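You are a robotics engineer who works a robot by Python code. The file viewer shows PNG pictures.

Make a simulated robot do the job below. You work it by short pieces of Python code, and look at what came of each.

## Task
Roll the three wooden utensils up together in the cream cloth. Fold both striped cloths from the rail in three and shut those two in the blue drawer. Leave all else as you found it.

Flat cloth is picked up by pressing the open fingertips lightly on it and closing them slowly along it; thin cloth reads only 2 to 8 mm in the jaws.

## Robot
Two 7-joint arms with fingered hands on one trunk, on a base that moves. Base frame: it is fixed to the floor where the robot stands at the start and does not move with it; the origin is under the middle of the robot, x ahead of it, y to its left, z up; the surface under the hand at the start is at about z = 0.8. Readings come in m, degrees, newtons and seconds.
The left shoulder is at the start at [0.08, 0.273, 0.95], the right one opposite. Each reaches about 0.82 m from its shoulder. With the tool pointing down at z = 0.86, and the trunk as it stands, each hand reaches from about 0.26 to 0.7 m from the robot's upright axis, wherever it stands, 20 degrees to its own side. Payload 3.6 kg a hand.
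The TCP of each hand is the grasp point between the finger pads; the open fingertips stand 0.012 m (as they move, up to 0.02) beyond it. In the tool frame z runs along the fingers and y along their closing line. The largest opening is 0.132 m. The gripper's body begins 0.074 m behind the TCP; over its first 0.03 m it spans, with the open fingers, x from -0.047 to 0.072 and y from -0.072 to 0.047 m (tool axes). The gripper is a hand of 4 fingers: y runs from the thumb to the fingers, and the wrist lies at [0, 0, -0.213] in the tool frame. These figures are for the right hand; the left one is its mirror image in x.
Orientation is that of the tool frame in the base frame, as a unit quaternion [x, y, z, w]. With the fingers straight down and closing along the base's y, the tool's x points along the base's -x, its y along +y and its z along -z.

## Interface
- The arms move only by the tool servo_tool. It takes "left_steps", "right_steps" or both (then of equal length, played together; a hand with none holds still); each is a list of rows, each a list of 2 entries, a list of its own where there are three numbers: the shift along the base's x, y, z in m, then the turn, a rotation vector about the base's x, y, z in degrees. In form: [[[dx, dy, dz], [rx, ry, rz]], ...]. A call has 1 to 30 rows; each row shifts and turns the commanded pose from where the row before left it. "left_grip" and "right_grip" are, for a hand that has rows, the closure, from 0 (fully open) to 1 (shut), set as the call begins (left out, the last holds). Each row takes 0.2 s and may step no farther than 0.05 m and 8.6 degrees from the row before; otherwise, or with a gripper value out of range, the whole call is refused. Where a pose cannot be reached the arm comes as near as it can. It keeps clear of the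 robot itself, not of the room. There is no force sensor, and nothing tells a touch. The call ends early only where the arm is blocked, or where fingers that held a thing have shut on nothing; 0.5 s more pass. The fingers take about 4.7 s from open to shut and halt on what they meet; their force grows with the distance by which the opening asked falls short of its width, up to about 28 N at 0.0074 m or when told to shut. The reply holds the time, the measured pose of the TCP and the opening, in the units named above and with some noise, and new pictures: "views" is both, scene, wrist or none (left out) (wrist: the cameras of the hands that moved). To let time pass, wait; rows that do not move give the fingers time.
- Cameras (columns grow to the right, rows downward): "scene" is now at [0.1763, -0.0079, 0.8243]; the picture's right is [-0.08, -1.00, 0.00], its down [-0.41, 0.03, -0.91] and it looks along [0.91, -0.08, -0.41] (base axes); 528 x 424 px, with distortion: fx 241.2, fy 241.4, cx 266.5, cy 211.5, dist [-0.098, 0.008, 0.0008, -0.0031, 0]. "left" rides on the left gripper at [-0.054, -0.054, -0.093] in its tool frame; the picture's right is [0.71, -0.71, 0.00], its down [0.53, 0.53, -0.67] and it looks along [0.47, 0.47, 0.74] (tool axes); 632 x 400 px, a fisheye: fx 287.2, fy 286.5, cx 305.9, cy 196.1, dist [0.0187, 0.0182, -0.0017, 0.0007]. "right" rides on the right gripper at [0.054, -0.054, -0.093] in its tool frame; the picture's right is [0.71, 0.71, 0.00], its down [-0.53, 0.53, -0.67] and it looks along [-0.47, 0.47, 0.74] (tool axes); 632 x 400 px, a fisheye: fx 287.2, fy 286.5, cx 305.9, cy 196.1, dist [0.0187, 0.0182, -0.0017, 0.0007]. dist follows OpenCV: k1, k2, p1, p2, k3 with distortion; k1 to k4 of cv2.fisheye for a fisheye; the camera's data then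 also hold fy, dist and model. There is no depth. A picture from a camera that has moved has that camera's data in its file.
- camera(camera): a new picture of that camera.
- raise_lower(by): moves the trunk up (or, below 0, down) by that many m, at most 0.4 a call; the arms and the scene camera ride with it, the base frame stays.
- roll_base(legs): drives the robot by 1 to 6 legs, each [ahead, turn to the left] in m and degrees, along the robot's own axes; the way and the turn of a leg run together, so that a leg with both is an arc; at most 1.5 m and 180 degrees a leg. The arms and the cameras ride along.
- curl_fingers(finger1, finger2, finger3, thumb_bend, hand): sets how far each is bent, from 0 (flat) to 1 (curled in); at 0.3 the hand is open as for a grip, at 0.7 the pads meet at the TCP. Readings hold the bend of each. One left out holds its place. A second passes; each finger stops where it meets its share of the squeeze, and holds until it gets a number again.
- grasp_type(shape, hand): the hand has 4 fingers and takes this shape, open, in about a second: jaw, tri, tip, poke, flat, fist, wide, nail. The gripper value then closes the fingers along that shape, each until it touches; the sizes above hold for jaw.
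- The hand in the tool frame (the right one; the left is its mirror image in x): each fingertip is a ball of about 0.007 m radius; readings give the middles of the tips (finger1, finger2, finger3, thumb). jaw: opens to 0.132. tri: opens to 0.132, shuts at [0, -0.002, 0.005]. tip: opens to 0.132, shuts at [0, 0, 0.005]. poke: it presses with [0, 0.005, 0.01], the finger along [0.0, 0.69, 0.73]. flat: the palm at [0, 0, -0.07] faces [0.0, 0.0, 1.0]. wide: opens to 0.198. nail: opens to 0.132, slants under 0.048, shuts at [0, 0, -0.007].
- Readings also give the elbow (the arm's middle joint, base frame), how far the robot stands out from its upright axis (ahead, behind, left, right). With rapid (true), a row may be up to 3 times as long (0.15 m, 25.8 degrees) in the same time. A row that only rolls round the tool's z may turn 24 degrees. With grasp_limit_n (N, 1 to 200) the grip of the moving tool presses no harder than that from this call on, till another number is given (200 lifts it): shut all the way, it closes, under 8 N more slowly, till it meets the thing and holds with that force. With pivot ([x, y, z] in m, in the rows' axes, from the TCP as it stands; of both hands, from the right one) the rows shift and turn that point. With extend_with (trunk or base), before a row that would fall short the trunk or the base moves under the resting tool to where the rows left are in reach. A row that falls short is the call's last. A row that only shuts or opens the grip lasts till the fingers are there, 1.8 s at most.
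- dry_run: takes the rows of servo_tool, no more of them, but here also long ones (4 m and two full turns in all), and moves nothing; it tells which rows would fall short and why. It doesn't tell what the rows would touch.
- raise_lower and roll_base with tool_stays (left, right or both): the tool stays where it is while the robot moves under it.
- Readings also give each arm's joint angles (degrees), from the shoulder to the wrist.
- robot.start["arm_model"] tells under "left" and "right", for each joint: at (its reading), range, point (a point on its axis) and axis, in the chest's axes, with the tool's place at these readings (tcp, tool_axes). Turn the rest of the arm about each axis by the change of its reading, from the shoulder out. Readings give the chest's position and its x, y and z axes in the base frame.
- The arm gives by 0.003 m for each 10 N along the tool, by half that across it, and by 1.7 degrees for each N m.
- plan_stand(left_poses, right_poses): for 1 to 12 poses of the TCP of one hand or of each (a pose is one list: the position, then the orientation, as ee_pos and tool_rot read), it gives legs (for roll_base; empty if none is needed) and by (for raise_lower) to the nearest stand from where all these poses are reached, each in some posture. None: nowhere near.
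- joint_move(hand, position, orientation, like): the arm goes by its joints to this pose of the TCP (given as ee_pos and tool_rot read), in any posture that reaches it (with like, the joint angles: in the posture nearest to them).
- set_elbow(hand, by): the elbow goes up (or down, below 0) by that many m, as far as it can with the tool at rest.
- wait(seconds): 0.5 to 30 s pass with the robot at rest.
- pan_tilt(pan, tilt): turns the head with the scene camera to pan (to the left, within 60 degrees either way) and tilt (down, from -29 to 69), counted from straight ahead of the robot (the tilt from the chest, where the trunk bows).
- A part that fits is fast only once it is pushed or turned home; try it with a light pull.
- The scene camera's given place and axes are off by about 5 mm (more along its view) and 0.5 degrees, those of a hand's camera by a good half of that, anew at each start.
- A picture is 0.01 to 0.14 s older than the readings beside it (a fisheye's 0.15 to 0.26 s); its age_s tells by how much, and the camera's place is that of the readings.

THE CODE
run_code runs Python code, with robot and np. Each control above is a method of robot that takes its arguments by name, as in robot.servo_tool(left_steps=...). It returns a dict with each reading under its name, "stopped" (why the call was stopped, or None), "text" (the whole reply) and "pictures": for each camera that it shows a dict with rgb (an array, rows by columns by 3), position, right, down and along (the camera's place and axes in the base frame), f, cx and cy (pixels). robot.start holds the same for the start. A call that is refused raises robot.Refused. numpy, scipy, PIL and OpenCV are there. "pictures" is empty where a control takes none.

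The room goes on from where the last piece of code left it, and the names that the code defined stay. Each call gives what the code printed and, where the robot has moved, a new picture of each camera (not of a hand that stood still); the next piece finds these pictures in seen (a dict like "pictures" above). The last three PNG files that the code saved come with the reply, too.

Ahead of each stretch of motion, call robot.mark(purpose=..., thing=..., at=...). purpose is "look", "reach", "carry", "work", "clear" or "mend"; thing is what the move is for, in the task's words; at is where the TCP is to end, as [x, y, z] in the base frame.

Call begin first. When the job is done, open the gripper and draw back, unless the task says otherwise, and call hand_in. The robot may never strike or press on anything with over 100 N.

Request:
begin()

```text
The code runs in /workdir/runs/start0.
time_s: 0.0
left_ee_pos: [0.4042, 0.1078, 0.9423]
left_tool_rot: [-0.001, 1.0, -0.003, 0.004]
left_grip_width: 0.1319
left_shape: jaw
left_bend: [0.3, 0.3, 0.3, 0.3]
left_fingertips: [[-0.0738, 0.0003, 0.0048], [0.0003, 0.0736, 0.0057], [0.0726, -0.0004, 0.0053], [0.0006, -0.0732, 0.0047]]
left_joint angles: [124.7, 54.2, -73.8, 104.0, -58.5, 96.4, -10.0]
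left_elbow: [0.328, 0.384, 1.1071]
right_ee_pos: [0.4408, -0.2024, 0.9318]
right_tool_rot: [-0.003, 1.0, -0.004, 0.003]
right_grip_width: 0.1319
right_shape: jaw
right_bend: [0.3, 0.3, 0.3, 0.3]
right_fingertips: [[0.0716, -0.0002, 0.0052], [-0.0002, 0.0722, 0.0048], [-0.0719, -0.0005, 0.0054], [-0.0003, -0.0726, 0.0059]]
right_joint angles: [142.2, 66.5, -106.7, 104.1, -51.5, 85.1, 146.3]
right_elbow: [0.2611, -0.43, 1.154]
trunk travel left (down, up): [-0.203, 0.473]
robot x, y, heading: [-0.0026, -0.0001, -0.1]
stands out: [0.52, 0.25, 0.44, 0.5]
chest position: [0.0399, -0.0001, 0.9257]
chest axes: [[0.9826, 0.0, -0.1856], [0.0, 1.0, 0.0], [0.1856, 0.0, 0.9826]]
head pan, tilt: [-4.7, 24.2]
at 0 s; pictures: scene, right, left
```

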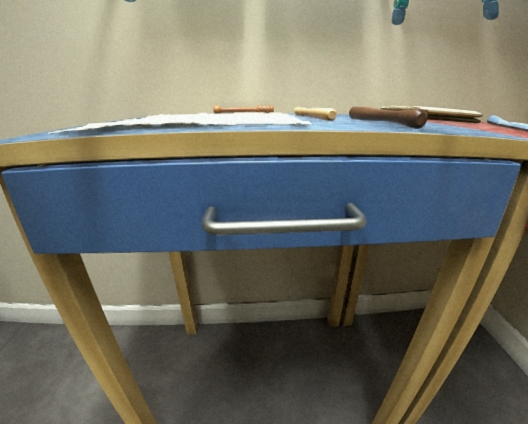

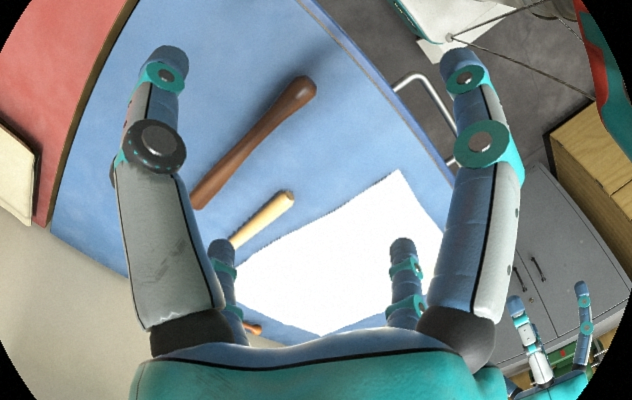

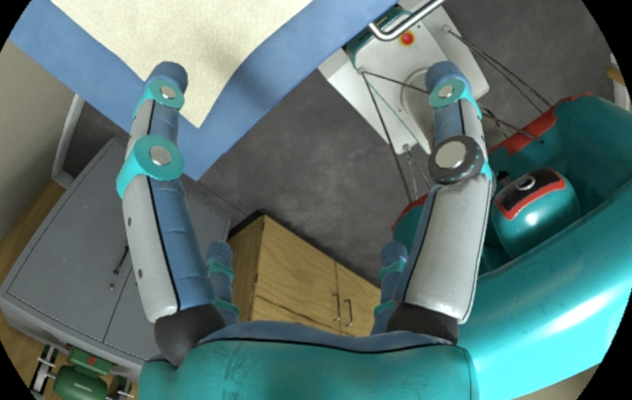

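```python
import pprint
s=robot.start
for k,v in s.items():
    if k=='pictures':
        for c,p in v.items():
            print(c,{kk:(vv if kk!='rgb' else vv.shape) for kk,vv in p.items()})
    else:
        print(k, v)
print([m for m in dir(robot) if not m.startswith('_')])
```

```text
stopped None
text time_s: 0.0
left_ee_pos: [0.4042, 0.1078, 0.9423]
left_tool_rot: [-0.001, 1.0, -0.003, 0.004]
left_grip_width: 0.1319
left_shape: jaw
left_bend: [0.3, 0.3, 0.3, 0.3]
left_fingertips: [[-0.0738, 0.0003, 0.0048], [0.0003, 0.0736, 0.0057], [0.0726, -0.0004, 0.0053], [0.0006, -0.0732, 0.0047]]
left_joint angles: [124.7, 54.2, -73.8, 104.0, -58.5, 96.4, -10.0]
left_elbow: [0.328, 0.384, 1.1071]
right_ee_pos: [0.4408, -0.2024, 0.9318]
right_tool_rot: [-0.003, 1.0, -0.004, 0.003]
right_grip_width: 0.1319
right_shape: jaw
right_bend: [0.3, 0.3, 0.3, 0.3]
right_fingertips: [[0.0716, -0.0002, 0.0052], [-0.0002, 0.0722, 0.0048], [-0.0719, -0.0005, 0.0054], [-0.0003, -0.0726, 0.0059]]
right_joint angles: [142.2, 66.5, -106.7, 104.1, -51.5, 85.1, 146.3]
right_elbow: [0.2611, -0.43, 1.154]
trunk travel left (down, up): [-0.203, 0.473]
robot x, y, heading: [-0.0026, -0.0001, -0.1]
stands out: [0.52, 0.25, 0.44, 0.5]
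chest position: [0.0399, -0.0001, 0.9257]
chest axes: [[0.9826, 0.0, -0.1856], [0.0, 1.0, 0.0], [0.1856, 0.0, 0.9826]]
head pan, tilt: [-4.7, 24.2]
time_s 0.0
left_ee_pos [0.4042, 0.1078, 0.9423]
left_tool_rot [-0.001, 1.0, -0.003, 0.004]
left_grip_width 0.1319
left_shape jaw
left_bend [0.3, 0.3, 0.3, 0.3]
left_fingertips [[-0.0738, 0.0003, 0.0048], [0.0003, 0.0736, 0.0057], [0.0726, -0.0004, 0.0053], [0.0006, -0.0732, 0.0047]]
left_joint angles [124.7, 54.2, -73.8, 104.0, -58.5, 96.4, -10.0]
left_elbow [0.328, 0.384, 1.1071]
right_ee_pos [0.4408, -0.2024, 0.9318]
right_tool_rot [-0.003, 1.0, -0.004, 0.003]
right_grip_width 0.1319
right_shape jaw
right_bend [0.3, 0.3, 0.3, 0.3]
right_fingertips [[0.0716, -0.0002, 0.0052], [-0.0002, 0.0722, 0.0048], [-0.0719, -0.0005, 0.0054], [-0.0003, -0.0726, 0.0059]]
right_joint angles [142.2, 66.5, -106.7, 104.1, -51.5, 85.1, 146.3]
right_elbow [0.2611, -0.43, 1.154]
trunk travel left (down, up) [-0.203, 0.473]
robot x, y, heading [-0.0026, -0.0001, -0.1]
stands out [0.52, 0.25, 0.44, 0.5]
chest position [0.0399, -0.0001, 0.9257]
chest axes [[0.9826, 0.0, -0.1856], [0.0, 1.0, 0.0], [0.1856, 0.0, 0.9826]]
head pan, tilt [-4.7, 24.2]
scene {'position': array([ 0.1763, -0.0079,  0.8243]), 'right': array([-8.270e-02, -9.966e-01,  1.000e-04]), 'down': array([-0.4091,  0.0339, -0.9119]), 'along': array([ 0.9087, -0.0755, -0.4105]), 'f': 241.2, 'cx': 266.5, 'cy': 211.5, 'fy': 241.4, 'dist': array([-0.098 ,  0.008 ,  0.0008, -0.0031,  0.    ]), 'model': 'radial', 'age_s': 0.116, 'rgb': (424, 528, 3)}
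right {'position': array([ 0.3864, -0.2577,  1.0252]), 'right': array([-0.7123,  0.7019, -0.0086]), 'down': array([0.5183, 0.5341, 0.668 ]), 'along': array([ 0.4733,  0.4714, -0.7442]), 'f': 287.2, 'cx': 305.9, 'cy': 196.1, 'fy': 286.5, 'dist': array([ 0.0187,  0.0182, -0.0017,  0.0007]), 'model': 'fisheye', 'age_s': 0.174, 'rgb': (400, 632, 3)}
left {'position': array([0.4575, 0.0545, 1.0356]), 'right': array([-0.7044, -0.7098, -0.0014]), 'down': array([-0.5332,  0.5277,  0.6613]), 'along': array([-0.4686,  0.4665, -0.7502]), 'f': 287.2, 'cx': 305.9, 'cy': 196.1, 'fy': 286.5, 'dist': array([ 0.0187,  0.0182, -0.0017,  0.0007]), 'model': 'fisheye', 'age_s': 0.197, 'rgb': (400, 632, 3)}
arm_model {'left': {'at': [124.68, 54.16, -73.78, 103.98, -58.52, 96.45, -9.96], 'range': [[-66.0, 170.0], [-23.0, 147.0], [-147.0, 147.0], [2.0, 144.0], [-164.0, 164.0], [-115.0, 115.0], [-172.0, 172.0]], 'point': [[0.0188, 0.2146, 0.0013], [0.0353, 0.2733, 0.0315], [0.0967, 0.3145, 0.0888], [0.2493, 0.3845, 0.2316], [0.2837, 0.3005, 0.2649], [0.3126, 0.1091, 0.2942], [0.3233, 0.1087, 0.2403]], 'axis': [[0.0003, -0.9553, -0.2955], [-0.5698, -0.243, 0.7851], [-0.6564, -0.4403, -0.6127], [0.6852, -0.008, -0.7283], [-0.1478, 0.9776, -0.1498], [0.966, 0.1752, 0.1899], [-0.194, 0.0061, 0.981]], 'slides': [False, False, False, False, False, False, False], 'tcp': [0.3539, 0.1078, 0.0854], 'tool_axes': [[-0.981, -0.0022, -0.194], [-0.001, 1.0, -0.0064], [0.194, -0.0061, -0.981]]}, 'right': {'at': [142.22, 66.51, -106.74, 104.13, -51.45, 85.07, 146.35], 'range': [[-66.0, 170.0], [-23.0, 147.0], [-147.0, 147.0], [2.0, 144.0], [-164.0, 164.0], [-115.0, 115.0], [-172.0, 172.0]], 'point': [[0.0188, -0.2146, 0.0013], [0.0311, -0.272, 0.0357], [0.0684, -0.3255, 0.1028], [0.175, -0.4297, 0.2651], [0.2422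, -0.3641, 0.2881], [0.3508, -0.2012, 0.2911], [0.3614, -0.2016, 0.2371]], 'axis': [[-0.0003, -0.9553, 0.2955], [0.791, -0.181, -0.5844], [0.3986, -0.5722, 0.7167], [-0.6238, 0.4037, 0.6692], [0.5547, 0.8319, 0.0151], [-0.8194, 0.5493, -0.164], [0.1919, -0.0068, -0.9814]], 'slides': [False, False, False, False, False, False, False], 'tcp': [0.3917, -0.2026, 0.0822], 'tool_axes': [[-0.9814, -0.0058, -0.1918], [-0.0044, 1.0, -0.0078], [0.1919, -0.0068, -0.9814]]}}
['Refused', 'start']
at 0 s; pictures: none, as the robot has not moved
```

```python
from PIL import Image
import cv2
def save(p,name,scale=1):
    im=Image.fromarray(p['rgb'] if isinstance(p,dict) else p)
    if scale!=1: im=im.resize((int(im.width*scale),int(im.height*scale)),Image.LANCZOS)
    im.save(name)
P={}
robot.mark(purpose="look",thing="rail with the striped cloths",at=[0.44,-0.2,0.93])
r=robot.pan_tilt(pan=-50,tilt=0); P['r0']=r['pictures']['scene']
r=robot.pan_tilt(pan=0,tilt=-5); P['c0']=r['pictures']['scene']
r=robot.pan_tilt(pan=55,tilt=0); P['l0']=r['pictures']['scene']
save(P['r0'],'a.png',1.5);save(P['c0'],'b.png',1.5);save(P['l0'],'c.png',1.5)
print(r['text'])
```

```text
time_s: 4.7
left_ee_pos: [0.4041, 0.1078, 0.9425]
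left_tool_rot: [-0.001, 1.0, -0.003, 0.004]
left_grip_width: 0.1319
left_shape: jaw
left_bend: [0.3, 0.3, 0.3, 0.3]
left_fingertips: [[-0.0738, 0.0003, 0.0048], [0.0003, 0.0736, 0.0057], [0.0726, -0.0004, 0.0053], [0.0006, -0.0732, 0.0047]]
left_joint angles: [124.7, 54.2, -73.8, 103.9, -58.5, 96.5, -10.0]
left_elbow: [0.328, 0.384, 1.1069]
right_ee_pos: [0.4407, -0.2022, 0.9319]
right_tool_rot: [-0.003, 1.0, -0.004, 0.002]
right_grip_width: 0.1319
right_shape: jaw
right_bend: [0.3, 0.3, 0.3, 0.3]
right_fingertips: [[0.0716, -0.0002, 0.0052], [-0.0002, 0.0722, 0.0048], [-0.0719, -0.0005, 0.0054], [-0.0003, -0.0726, 0.0059]]
right_joint angles: [142.2, 66.5, -106.7, 104.1, -51.4, 85.1, 146.4]
right_elbow: [0.2611, -0.43, 1.154]
trunk travel left (down, up): [-0.203, 0.473]
robot x, y, heading: [-0.0026, -0.0001, -0.1]
stands out: [0.52, 0.25, 0.44, 0.5]
chest position: [0.0399, -0.0001, 0.9257]
chest axes: [[0.9826, 0.0, -0.1856], [0.0, 1.0, 0.0], [0.1856, 0.0, 0.9826]]
head pan, tilt: [51.5, 0.0]
cut short: leg 1
at 5 s; pictures: scene, a.png, b.png, c.png
```

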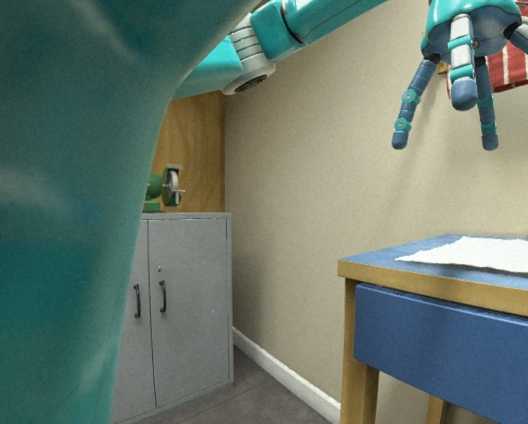

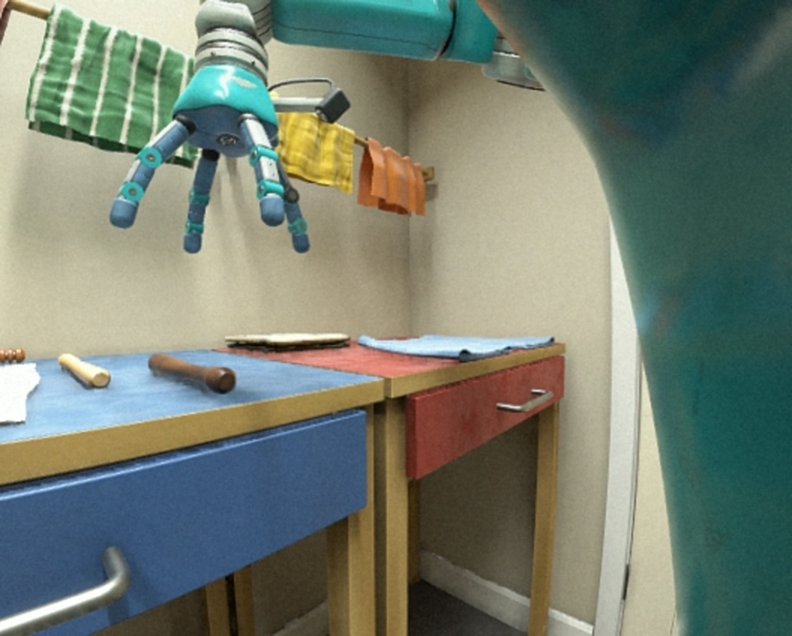

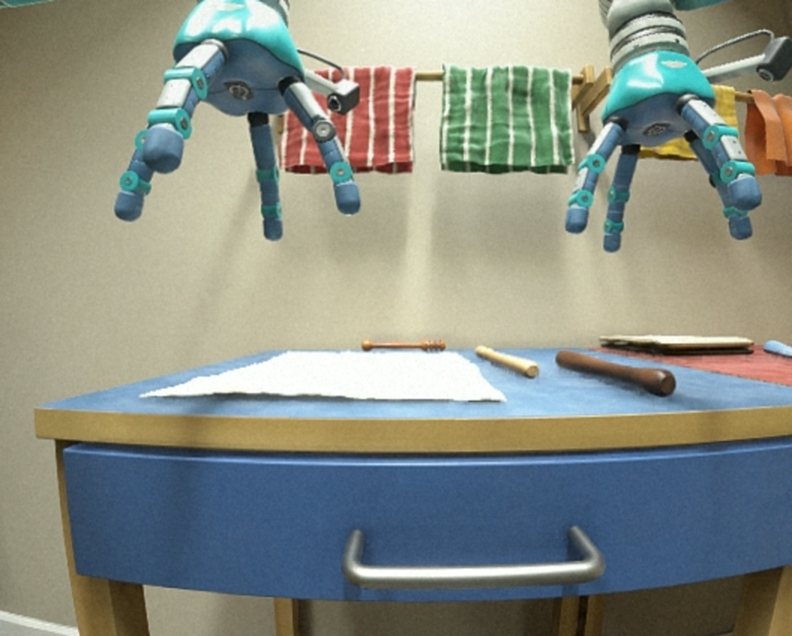

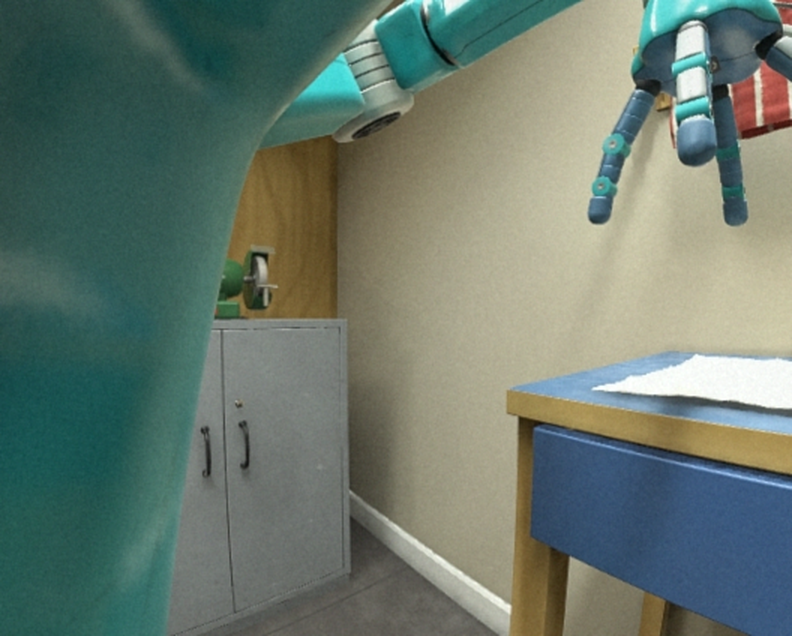

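```python
robot.mark(purpose="look",thing="table with the cream cloth and the wooden utensils",at=[0.44,-0.2,1.28])
r=robot.pan_tilt(pan=0,tilt=35)
r=robot.raise_lower(by=0.35)
print(r['text'])
r=robot.camera(camera='scene'); P['c1']=r['pictures']['scene']
save(P['c1'],'a.png',2)
print({k:v for k,v in P['c1'].items() if k!='rgb'})
```

```text
time_s: 11.1
left_ee_pos: [0.4044, 0.1077, 1.2915]
left_tool_rot: [-0.001, 1.0, -0.003, 0.003]
left_grip_width: 0.1319
left_shape: jaw
left_bend: [0.3, 0.3, 0.3, 0.3]
left_fingertips: [[-0.0738, 0.0003, 0.0048], [0.0003, 0.0736, 0.0057], [0.0726, -0.0004, 0.0053], [0.0006, -0.0732, 0.0047]]
left_joint angles: [103.6, 45.2, -60.8, 95.2, -68.2, 106.1, -12.4]
left_elbow: [0.3169, 0.3701, 1.4142]
right_ee_pos: [0.4412, -0.2023, 1.2815]
right_tool_rot: [-0.002, 1.0, -0.003, 0.002]
right_grip_width: 0.1319
right_shape: jaw
right_bend: [0.3, 0.3, 0.3, 0.3]
right_fingertips: [[0.0716, -0.0002, 0.0052], [-0.0002, 0.0722, 0.0048], [-0.0719, -0.0005, 0.0054], [-0.0003, -0.0726, 0.0059]]
right_joint angles: [115.3, 60.6, -87.1, 94.7, -60.0, 94.0, 146.7]
right_elbow: [0.2619, -0.4269, 1.462]
trunk travel left (down, up): [-0.553, 0.123]
robot x, y, heading: [-0.0026, -0.0001, -0.1]
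stands out: [0.52, 0.25, 0.44, 0.5]
chest position: [0.002, 0.0002, 1.2754]
chest axes: [[1.0, 0.0, -0.0048], [0.0, 1.0, -0.0001], [0.0048, 0.0001, 1.0]]
head pan, tilt: [0.0, 35.0]
{'position': array([1.6720e-01, 1.0000e-04, 1.1667e+00]), 'right': array([-5.e-04, -1.e+00,  1.e-04]), 'down': array([-5.744e-01,  2.000e-04, -8.186e-01]), 'along': array([ 8.186e-01, -4.000e-04, -5.744e-01]), 'f': 241.2, 'cx': 266.5, 'cy': 211.5, 'fy': 241.4, 'dist': array([-0.098 ,  0.008 ,  0.0008, -0.0031,  0.    ]), 'model': 'radial', 'age_s': 0.088}
at 11 s; pictures: scene, right, left, a.png
```

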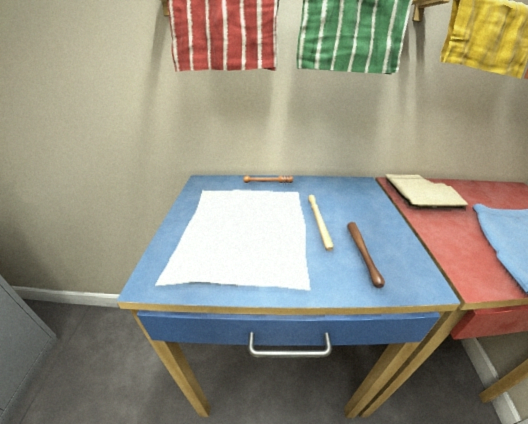

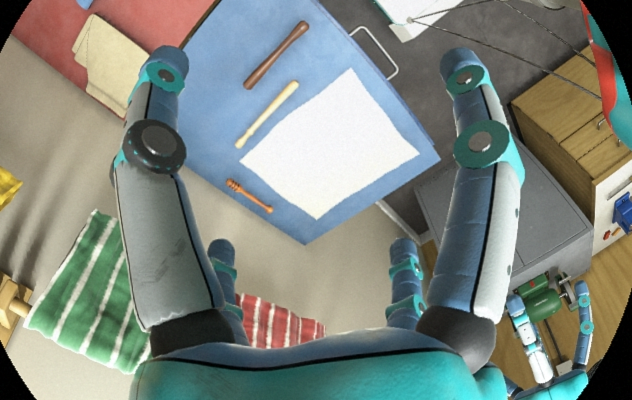

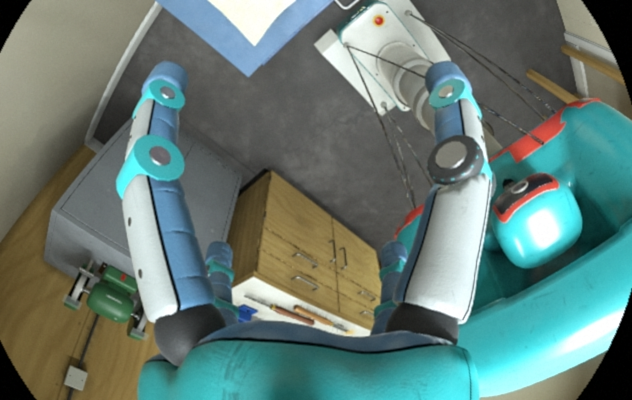

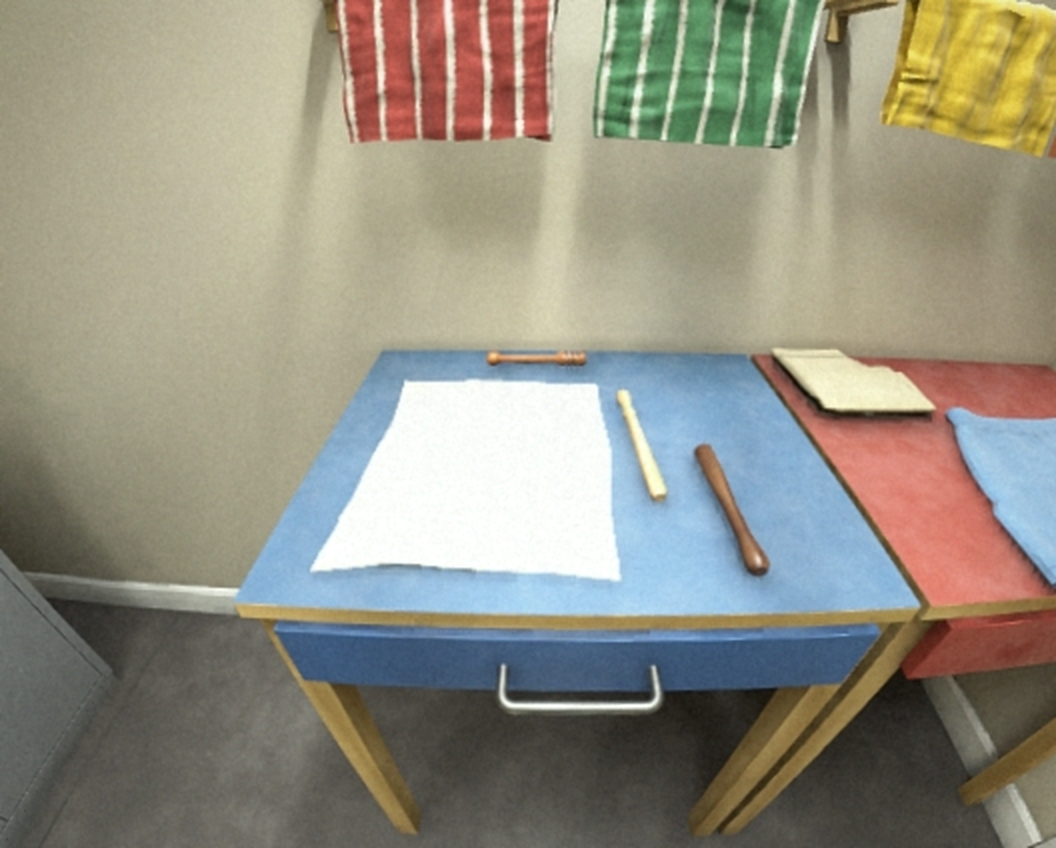

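```python
P['R1']=seen['right']; P['L1']=seen['left']
from scipy.spatial.transform import Rotation as Rot
np.set_printoptions(precision=4,suppress=True,linewidth=160)
def Kmat(p): return np.array([[p['f'],0,p['cx']],[0,p.get('fy',p['f']),p['cy']],[0,0,1.]])
def Rmat(p):
    R=np.array([p['right'],p['down'],p['along']],float)
    u,s,vt=np.linalg.svd(R); return u@vt
def ray(p,uv):
    uv=np.array(uv,float).reshape(-1,1,2)
    if p['model']=='fisheye':
        x=(uv[:,0,0]-p['cx'])/p['f']; y=(uv[:,0,1]-p['cy'])/p['fy']
        td=np.hypot(x,y); th=td.copy(); k=p['dist']
        for _ in range(20):
            f=th*(1+k[0]*th**2+k[1]*th**4+k[2]*th**6+k[3]*th**8)-td
            df=1+3*k[0]*th**2+5*k[1]*th**4+7*k[2]*th**6+9*k[3]*th**8
            th=th-f/df
        s=np.sin(th)/np.maximum(td,1e-9)
        d=np.stack([x*s,y*s,np.cos(th)],1)
    else:
        n=cv2.undistortPointsIter(uv,Kmat(p),np.array(p['dist'],float),None,None,(cv2.TERM_CRITERIA_COUNT|cv2.TERM_CRITERIA_EPS,100,1e-9)).reshape(-1,2)
        d=np.c_[n,np.ones(len(n))]
    d=d@Rmat(p); return d/np.linalg.norm(d,axis=1,keepdims=True)
def onz(p,uv,z):
    d=ray(p,uv); o=np.array(p['position']); t=(z-o[2])/d[:,2]; return (o+d*t[:,None]).squeeze()
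def onx(p,uv,x):
    d=ray(p,uv); o=np.array(p['position']); t=(x-o[0])/d[:,0]; return (o+d*t[:,None]).squeeze()
def ony(p,uv,y):
    d=ray(p,uv); o=np.array(p['position']); t=(y-o[1])/d[:,1]; return (o+d*t[:,None]).squeeze()
def proj(p,X):
    X=np.array(X,float).reshape(-1,3); c=(X-np.array(p['position']))@Rmat(p).T
    k=p['dist']
    if p['model']=='fisheye':
        r=np.hypot(c[:,0],c[:,1]); th=np.arctan2(r,c[:,2]); td=th*(1+k[0]*th**2+k[1]*th**4+k[2]*th**6+k[3]*th**8)
        s=td/np.maximum(r,1e-9); x=c[:,0]*s; y=c[:,1]*s
    else:
        z=np.where(c[:,2]>1e-3,c[:,2],np.nan)
        a=c[:,0]/z; b=c[:,1]/z; r2=a*a+b*b; r2=np.where(r2>4,np.nan,r2); g=1+k[0]*r2+k[1]*r2**2+k[4]*r2**3
        x=a*g+2*k[2]*a*b+k[3]*(r2+2*a*a); y=b*g+k[2]*(r2+2*b*b)+2*k[3]*a*b
    return np.stack([x*p['f']+p['cx'],y*p['fy']+p['cy']],1).squeeze()
def tri(*obs):
    A=np.zeros((3,3));b=np.zeros(3);L=[]
    for p,uv in obs:
        d=ray(p,uv)[0];o=np.array(p['position']);M=np.eye(3)-np.outer(d,d);A+=M;b+=M@o;L.append((M,o))
    X=np.linalg.solve(A,b); return X,[round(float(np.linalg.norm(M@(X-o))),4) for M,o in L]
def crop(p,box,name,scale=4,grid=True,step=20):
    im=p['rgb'] if isinstance(p,dict) else p
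    x0,y0,x1,y1=box; c=np.ascontiguousarray(im[y0:y1,x0:x1]); c=cv2.resize(c,None,fx=scale,fy=scale,interpolation=cv2.INTER_CUBIC)
    if grid:
        for x in range((x0//step+1)*step,x1,step):
            u=int((x-x0+.5)*scale); cv2.line(c,(u,0),(u,8),(255,255,0),1); cv2.putText(c,str(x),(u-12,20),0,.38,(255,255,0),1)
        for y in range((y0//step+1)*step,y1,step):
            v=int((y-y0+.5)*scale); cv2.line(c,(0,v),(8,v),(255,255,0),1); cv2.putText(c,str(y),(10,v+4),0,.38,(255,255,0),1)
    if name: Image.fromarray(c).save(name)
    return c
def ortho(p,z,name=None,xr=(0.3,0.9),yr=(-0.45,0.35),res=0.0008,step=0.05,pts=None):
    xs=np.arange(xr[1],xr[0],-res); ys=np.arange(yr[1],yr[0],-res)
    X,Y=np.meshgrid(xs,ys,indexing='ij'); uv=proj(p,np.c_[X.ravel(),Y.ravel(),np.full(X.size,z)]).reshape(X.shape+(2,))
    uv=np.nan_to_num(uv,nan=-10).astype(np.float32)
    c=cv2.remap(np.ascontiguousarray(p['rgb']),uv[...,0],uv[...,1],cv2.INTER_CUBIC)
    if step:
        o=c.copy()
        for x in np.arange(np.ceil(xr[0]/step)*step,xr[1],step):
            v=int(round((xr[1]-x)/res)); cv2.line(o,(0,v),(c.shape[1],v),(0,0,0),1); cv2.putText(c,'%.2f'%x,(2,v-2),0,.4,(255,255,0),1); cv2.putText(o,'%.2f'%x,(2,v-2),0,.4,(255,255,0),1)
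        for y in np.arange(np.ceil(yr[0]/step)*step,yr[1],step):
            u=int(round((yr[1]-y)/res)); cv2.line(o,(u,0),(u,c.shape[0]),(0,0,0),1); cv2.putText(c,'%.2f'%y,(u+2,12),0,.4,(255,255,0),1); cv2.putText(o,'%.2f'%y,(u+2,12),0,.4,(255,255,0),1)
        c=cv2.addWeighted(c,.72,o,.28,0)
    if pts is not None:
        for q in pts: cv2.circle(c,(int((yr[1]-q[1])/res),int((xr[1]-q[0])/res)),4,(255,0,255),1)
    if name: Image.fromarray(c).save(name)
    return c
def avg(cam='scene',n=4):
    ps=[robot.camera(camera=cam)['pictures'][cam] for _ in range(n)]
    q=dict(ps[-1]); q['rgb']=np.mean([p['rgb'].astype(float) for p in ps],0).round().astype(np.uint8); return q
P['c1']=avg()
robot.mark(purpose="look",thing="rail with the striped cloths",at=[0.44,-0.2,1.28])
r=robot.pan_tilt(pan=-40,tilt=15); P['r1']=avg()
r=robot.pan_tilt(pan=0,tilt=15); P['c2']=avg()
save(P['r1'],'a.png',2);save(P['c2'],'b.png',2)
ortho(P['c1'],0.8,'c.png')
```

```text
at 14 s; pictures: scene, a.png, b.png, c.png
```

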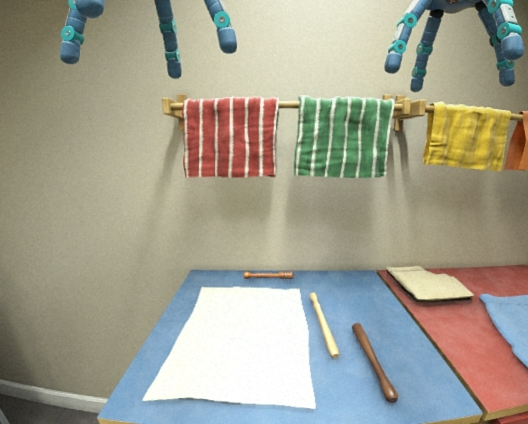

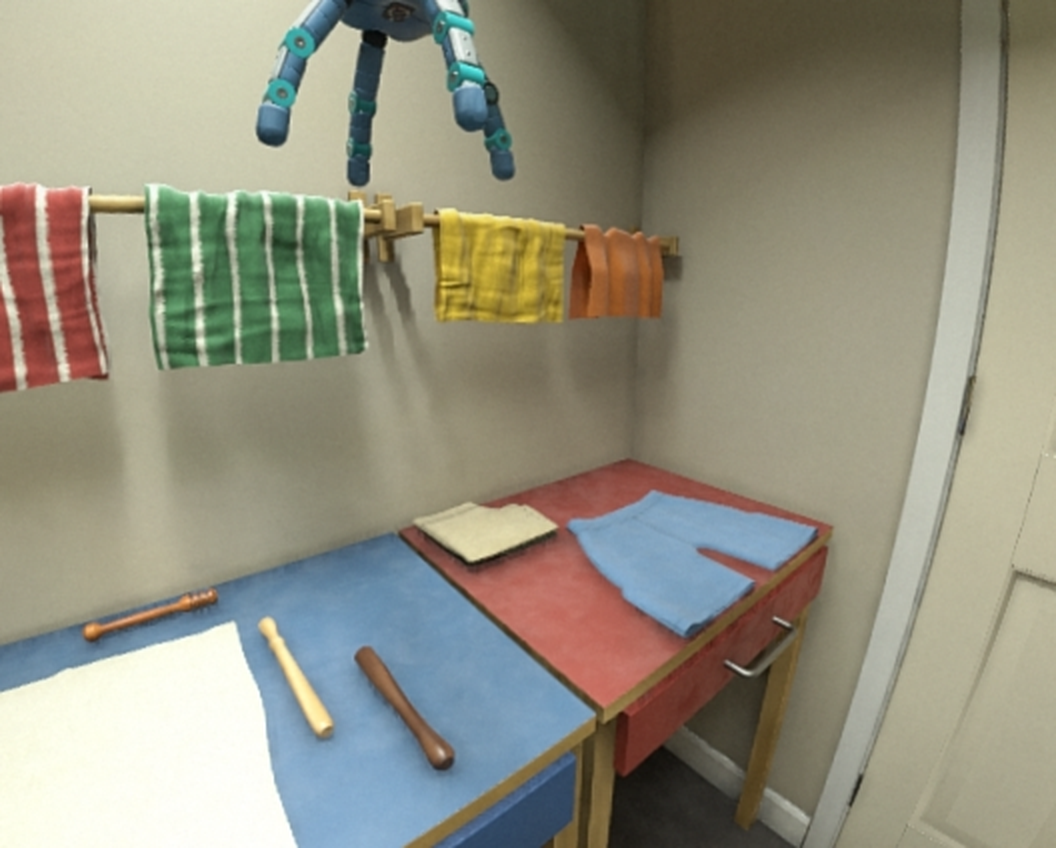

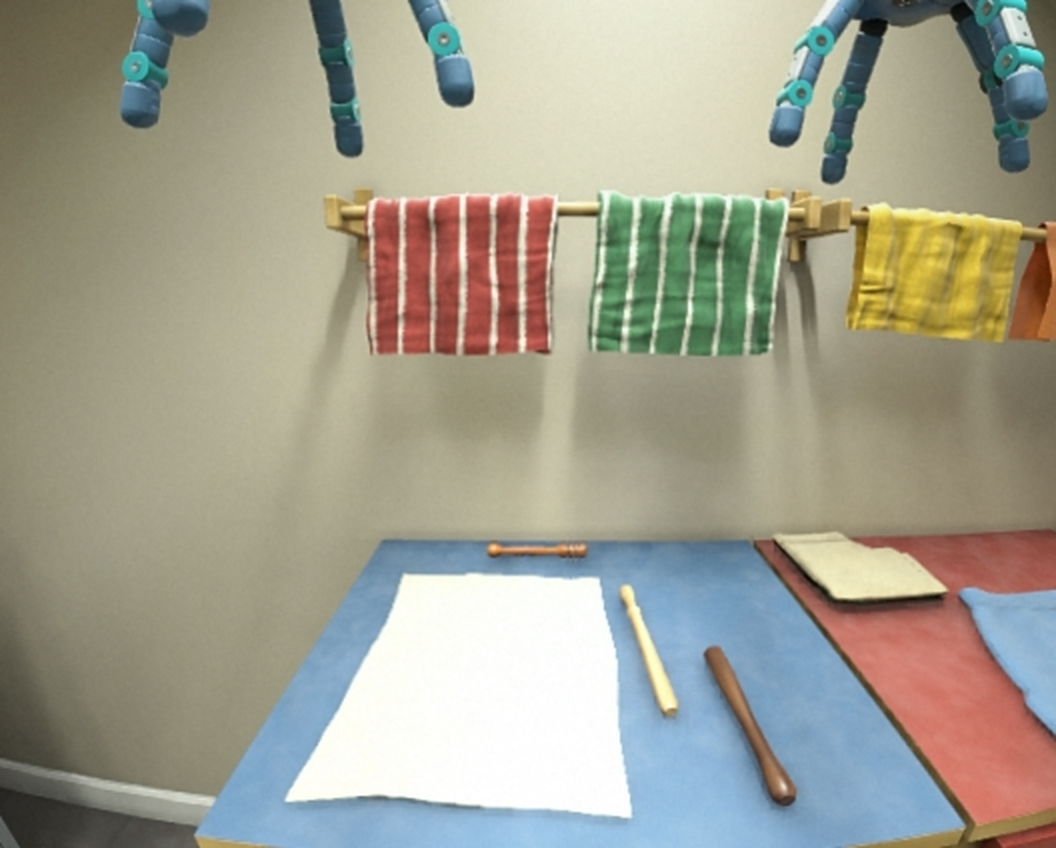

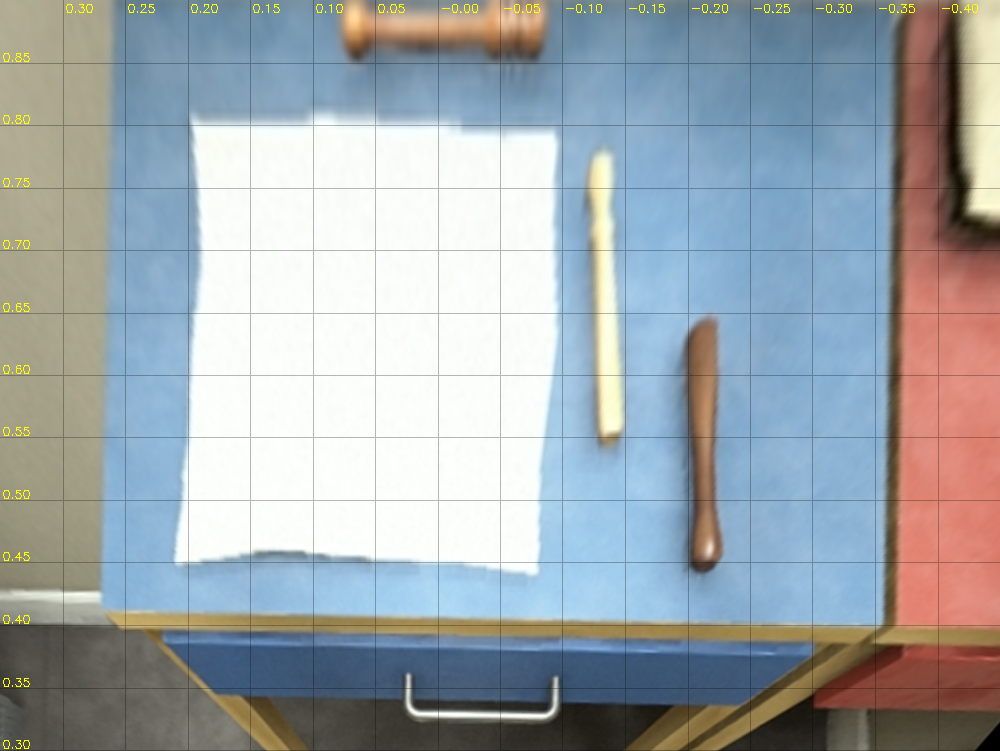

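```python
P['R0']=robot.start['pictures']['right'];P['L0']=robot.start['pictures']['left'];P['s0']=robot.start['pictures']['scene']
P['R1']=avg('right')
crop(P['c0'],(170,20,430,130),'a.png',5)
crop(P['c2'],(150,80,450,190),'b.png',4)
crop(P['R1'],(0,170,340,400),'c.png',4)
```

```text
at 14 s; pictures: a.png, b.png, c.png
```

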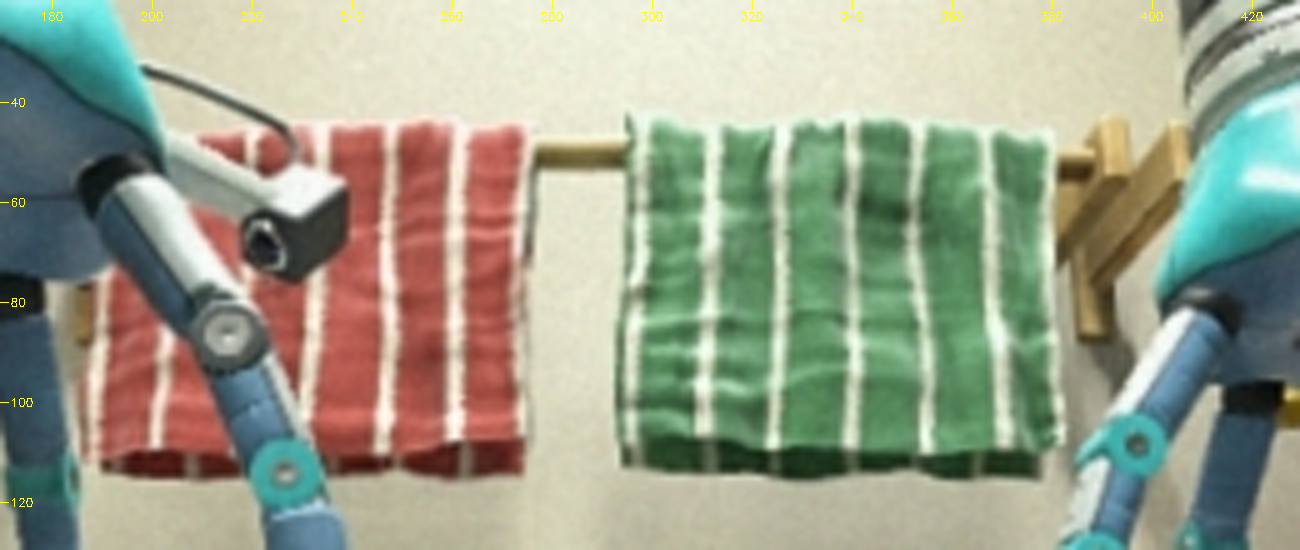

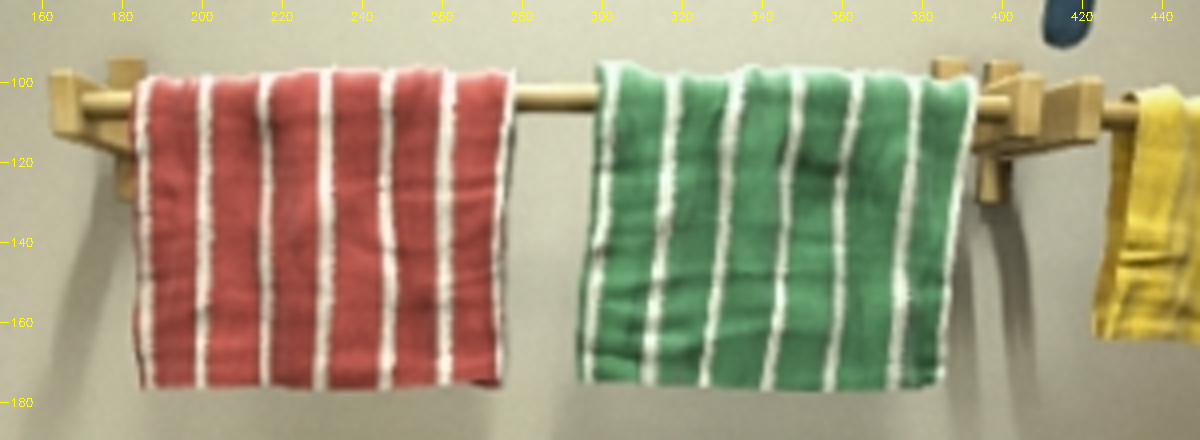

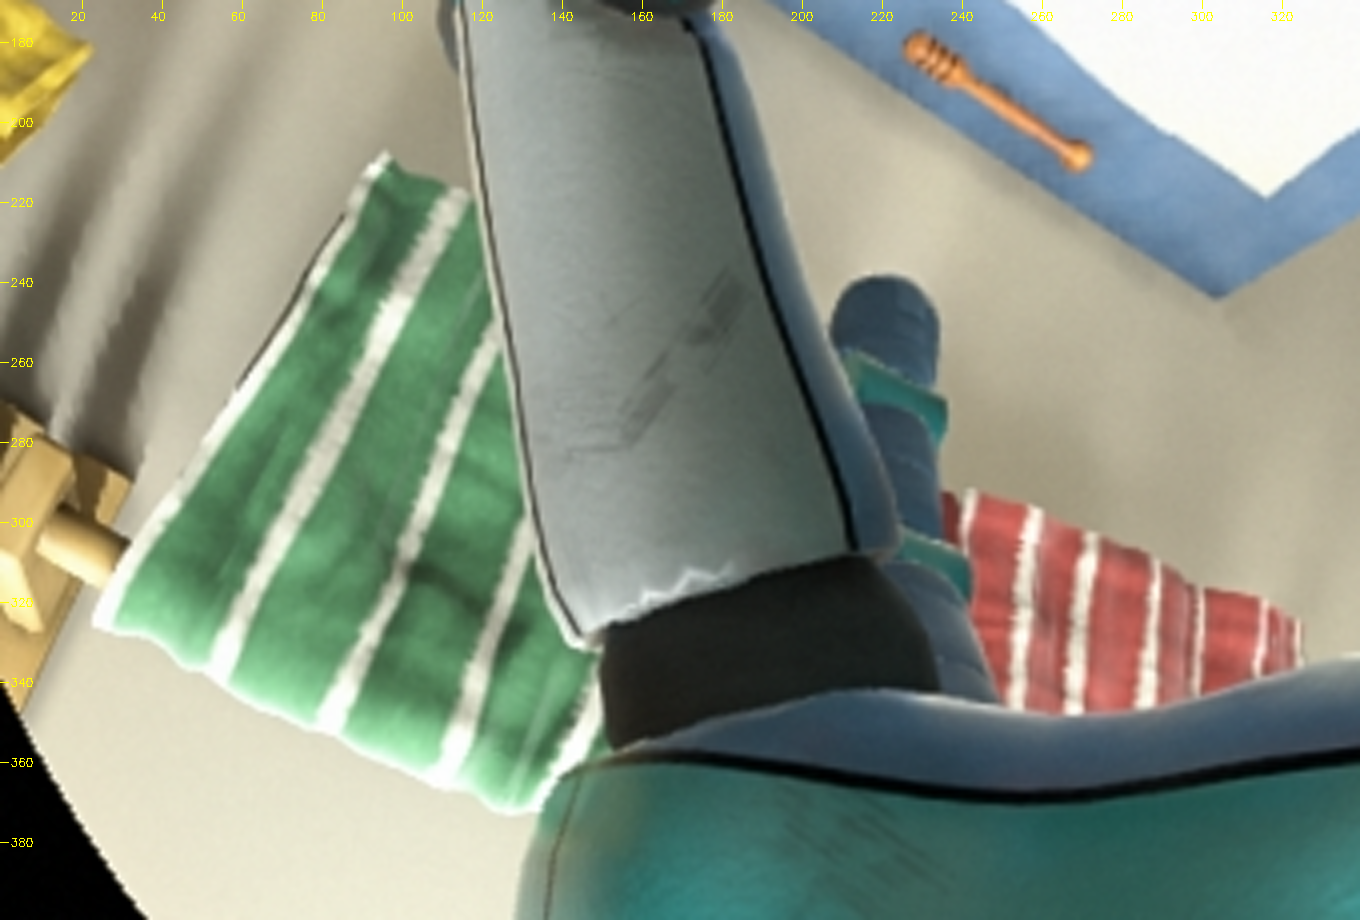

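```python
c0,c1,c2,R1,R0,L0,L1,s0=[P[k] for k in ['c0','c1','c2','R1','R0','L0','L1','s0']]
print('rail mid', tri((c0,(286,50.2)),(c2,(288.8,103.5))))
print('rail at green L', tri((c0,(295,50.2)),(c2,(298.5,103.7))))
print('rail at red R', tri((c0,(276.5,50.2)),(c2,(278.5,103.5))))
print('rail right end', tri((c0,(388,52)),(c2,(401.5,106.2)),(R1,(12,302))))
print('green BR', tri((c0,(381.5,108.5)),(c2,(385,175)),(R1,(96,208))))
print('green s5', tri((c0,(370.5,109.5)),(c2,(372.7,176.5)),(R1,(114,217))))
print('green s4', tri((c0,(355,110)),(c2,(356.7,177))))
print('green s3', tri((c0,(340,109)),(c2,(341,177))))
print('green s2', tri((c0,(324.3,109.5)),(c2,(325.3,176))))
print('green s1', tri((c0,(310.5,107)),(c2,(311.7,175.3))))
print('green BL', tri((c0,(295.5,107)),(c2,(296,174.6))))
print('green TR', tri((c0,(380,46)),(c2,(393.3,98.5)),(R1,(24,325))))
print('red BR', tri((c0,(273.7,107.3)),(c2,(274.3,174.3)),(R1,(242,292))))
print('red s5', tri((c0,(260.3,107.5)),(c2,(260.5,175.5)),(R1,(258,296.5))))
print('red s4', tri((c0,(246,110)),(c2,(245.5,176.7)),(R1,(272,303))))
print('red s1', tri((c0,(200.5,109.5)),(c2,(199.5,176.3)),(R1,(315.5,319))))
print('red BL', tri((c0,(188,111)),(c2,(186.5,176.3)),(R1,(324,324))))
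print('table FL', tri((c0,(23.5,272)),(c1,(118.5,302)),(R1,(441,160)),(L1,(249,76)),(L0,(197,181))))
print('table BL', tri((c0,(177,233)),(c1,(191,175.5)),(R1,(304,244))))
print('cream FL', tri((c0,(92.5,264)),(c1,(155.5,285)),(R1,(420,154)),(L1,(254,45)),(L0,(197,128))))
print('cream FR', tri((c0,(337.5,267)),(c1,(310,289.5)),(R1,(353,68)),(R0,(399,169))))
print('cream BR', tri((c1,(298.5,192)),(R1,(240,161))))
print('cream BL', tri((c1,(202,190.5)),(R1,(316,219)),(R0,(322,337))))
crop(c1,(100,160,480,380),'a.png',3.5)
crop(R1,(200,0,460,250),'b.png',4)
crop(c0,(200,210,470,410),'c.png',4)
```

```text
rail mid (array([ 0.8034, -0.0549,  1.3056]), [0.0007, 0.0007])
rail at green L (array([ 0.8022, -0.0791,  1.3053]), [0.0003, 0.0003])
rail at red R (array([ 0.8037, -0.0292,  1.3054]), [0.001, 0.001])
rail right end (array([ 0.7847, -0.3338,  1.3039]), [0.0022, 0.0022, 0.003])
green BR (array([ 0.7721, -0.3   ,  1.1333]), [0.0017, 0.0027, 0.0017])
green s5 (array([ 0.7731, -0.2694,  1.1291]), [0.0012, 0.0016, 0.0011])
green s4 (array([ 0.7797, -0.2306,  1.1278]), [0.0003, 0.0003])
green s3 (array([ 0.7766, -0.1891,  1.1277]), [0.0003, 0.0003])
green s2 (array([ 0.785 , -0.1504,  1.1288]), [0.0, 0.0])
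green s1 (array([ 0.777 , -0.1132,  1.1313]), [0.0005, 0.0005])
green BL (array([ 0.781 , -0.0746,  1.1323]), [0.0001, 0.0001])
green TR (array([ 0.7836, -0.3099,  1.3204]), [0.0037, 0.0025, 0.0043])
red BR (array([ 0.7823, -0.0194,  1.1319]), [0.0008, 0.001, 0.0008])
red s5 (array([0.7788, 0.0146, 1.129 ]), [0.0012, 0.0011, 0.0019])
red s4 (array([0.7849, 0.0523, 1.1253]), [0.0004, 0.0012, 0.0015])
red s1 (array([0.7787, 0.1678, 1.1256]), [0.0012, 0.0031, 0.0035])
red BL (array([0.7855, 0.2029, 1.1252]), [0.0009, 0.0032, 0.0037])
table FL (array([0.4121, 0.2672, 0.7979]), [0.0006, 0.0022, 0.0036, 0.0012, 0.0042])
table BL (array([0.907 , 0.2629, 0.7956]), [0.0116, 0.0051, 0.0077])
cream FL (array([0.4478, 0.2083, 0.8018]), [0.0003, 0.0009, 0.0036, 0.0013, 0.0043])
cream FR (array([ 0.4375, -0.078 ,  0.8038]), [0.0009, 0.0013, 0.0023, 0.0015])
cream BR (array([ 0.7798, -0.0936,  0.8078]), [0.0011, 0.0011])
cream BL (array([0.7877, 0.1906, 0.8061]), [0.0019, 0.0044, 0.0036])
at 14 s; pictures: a.png, b.png, c.png
```

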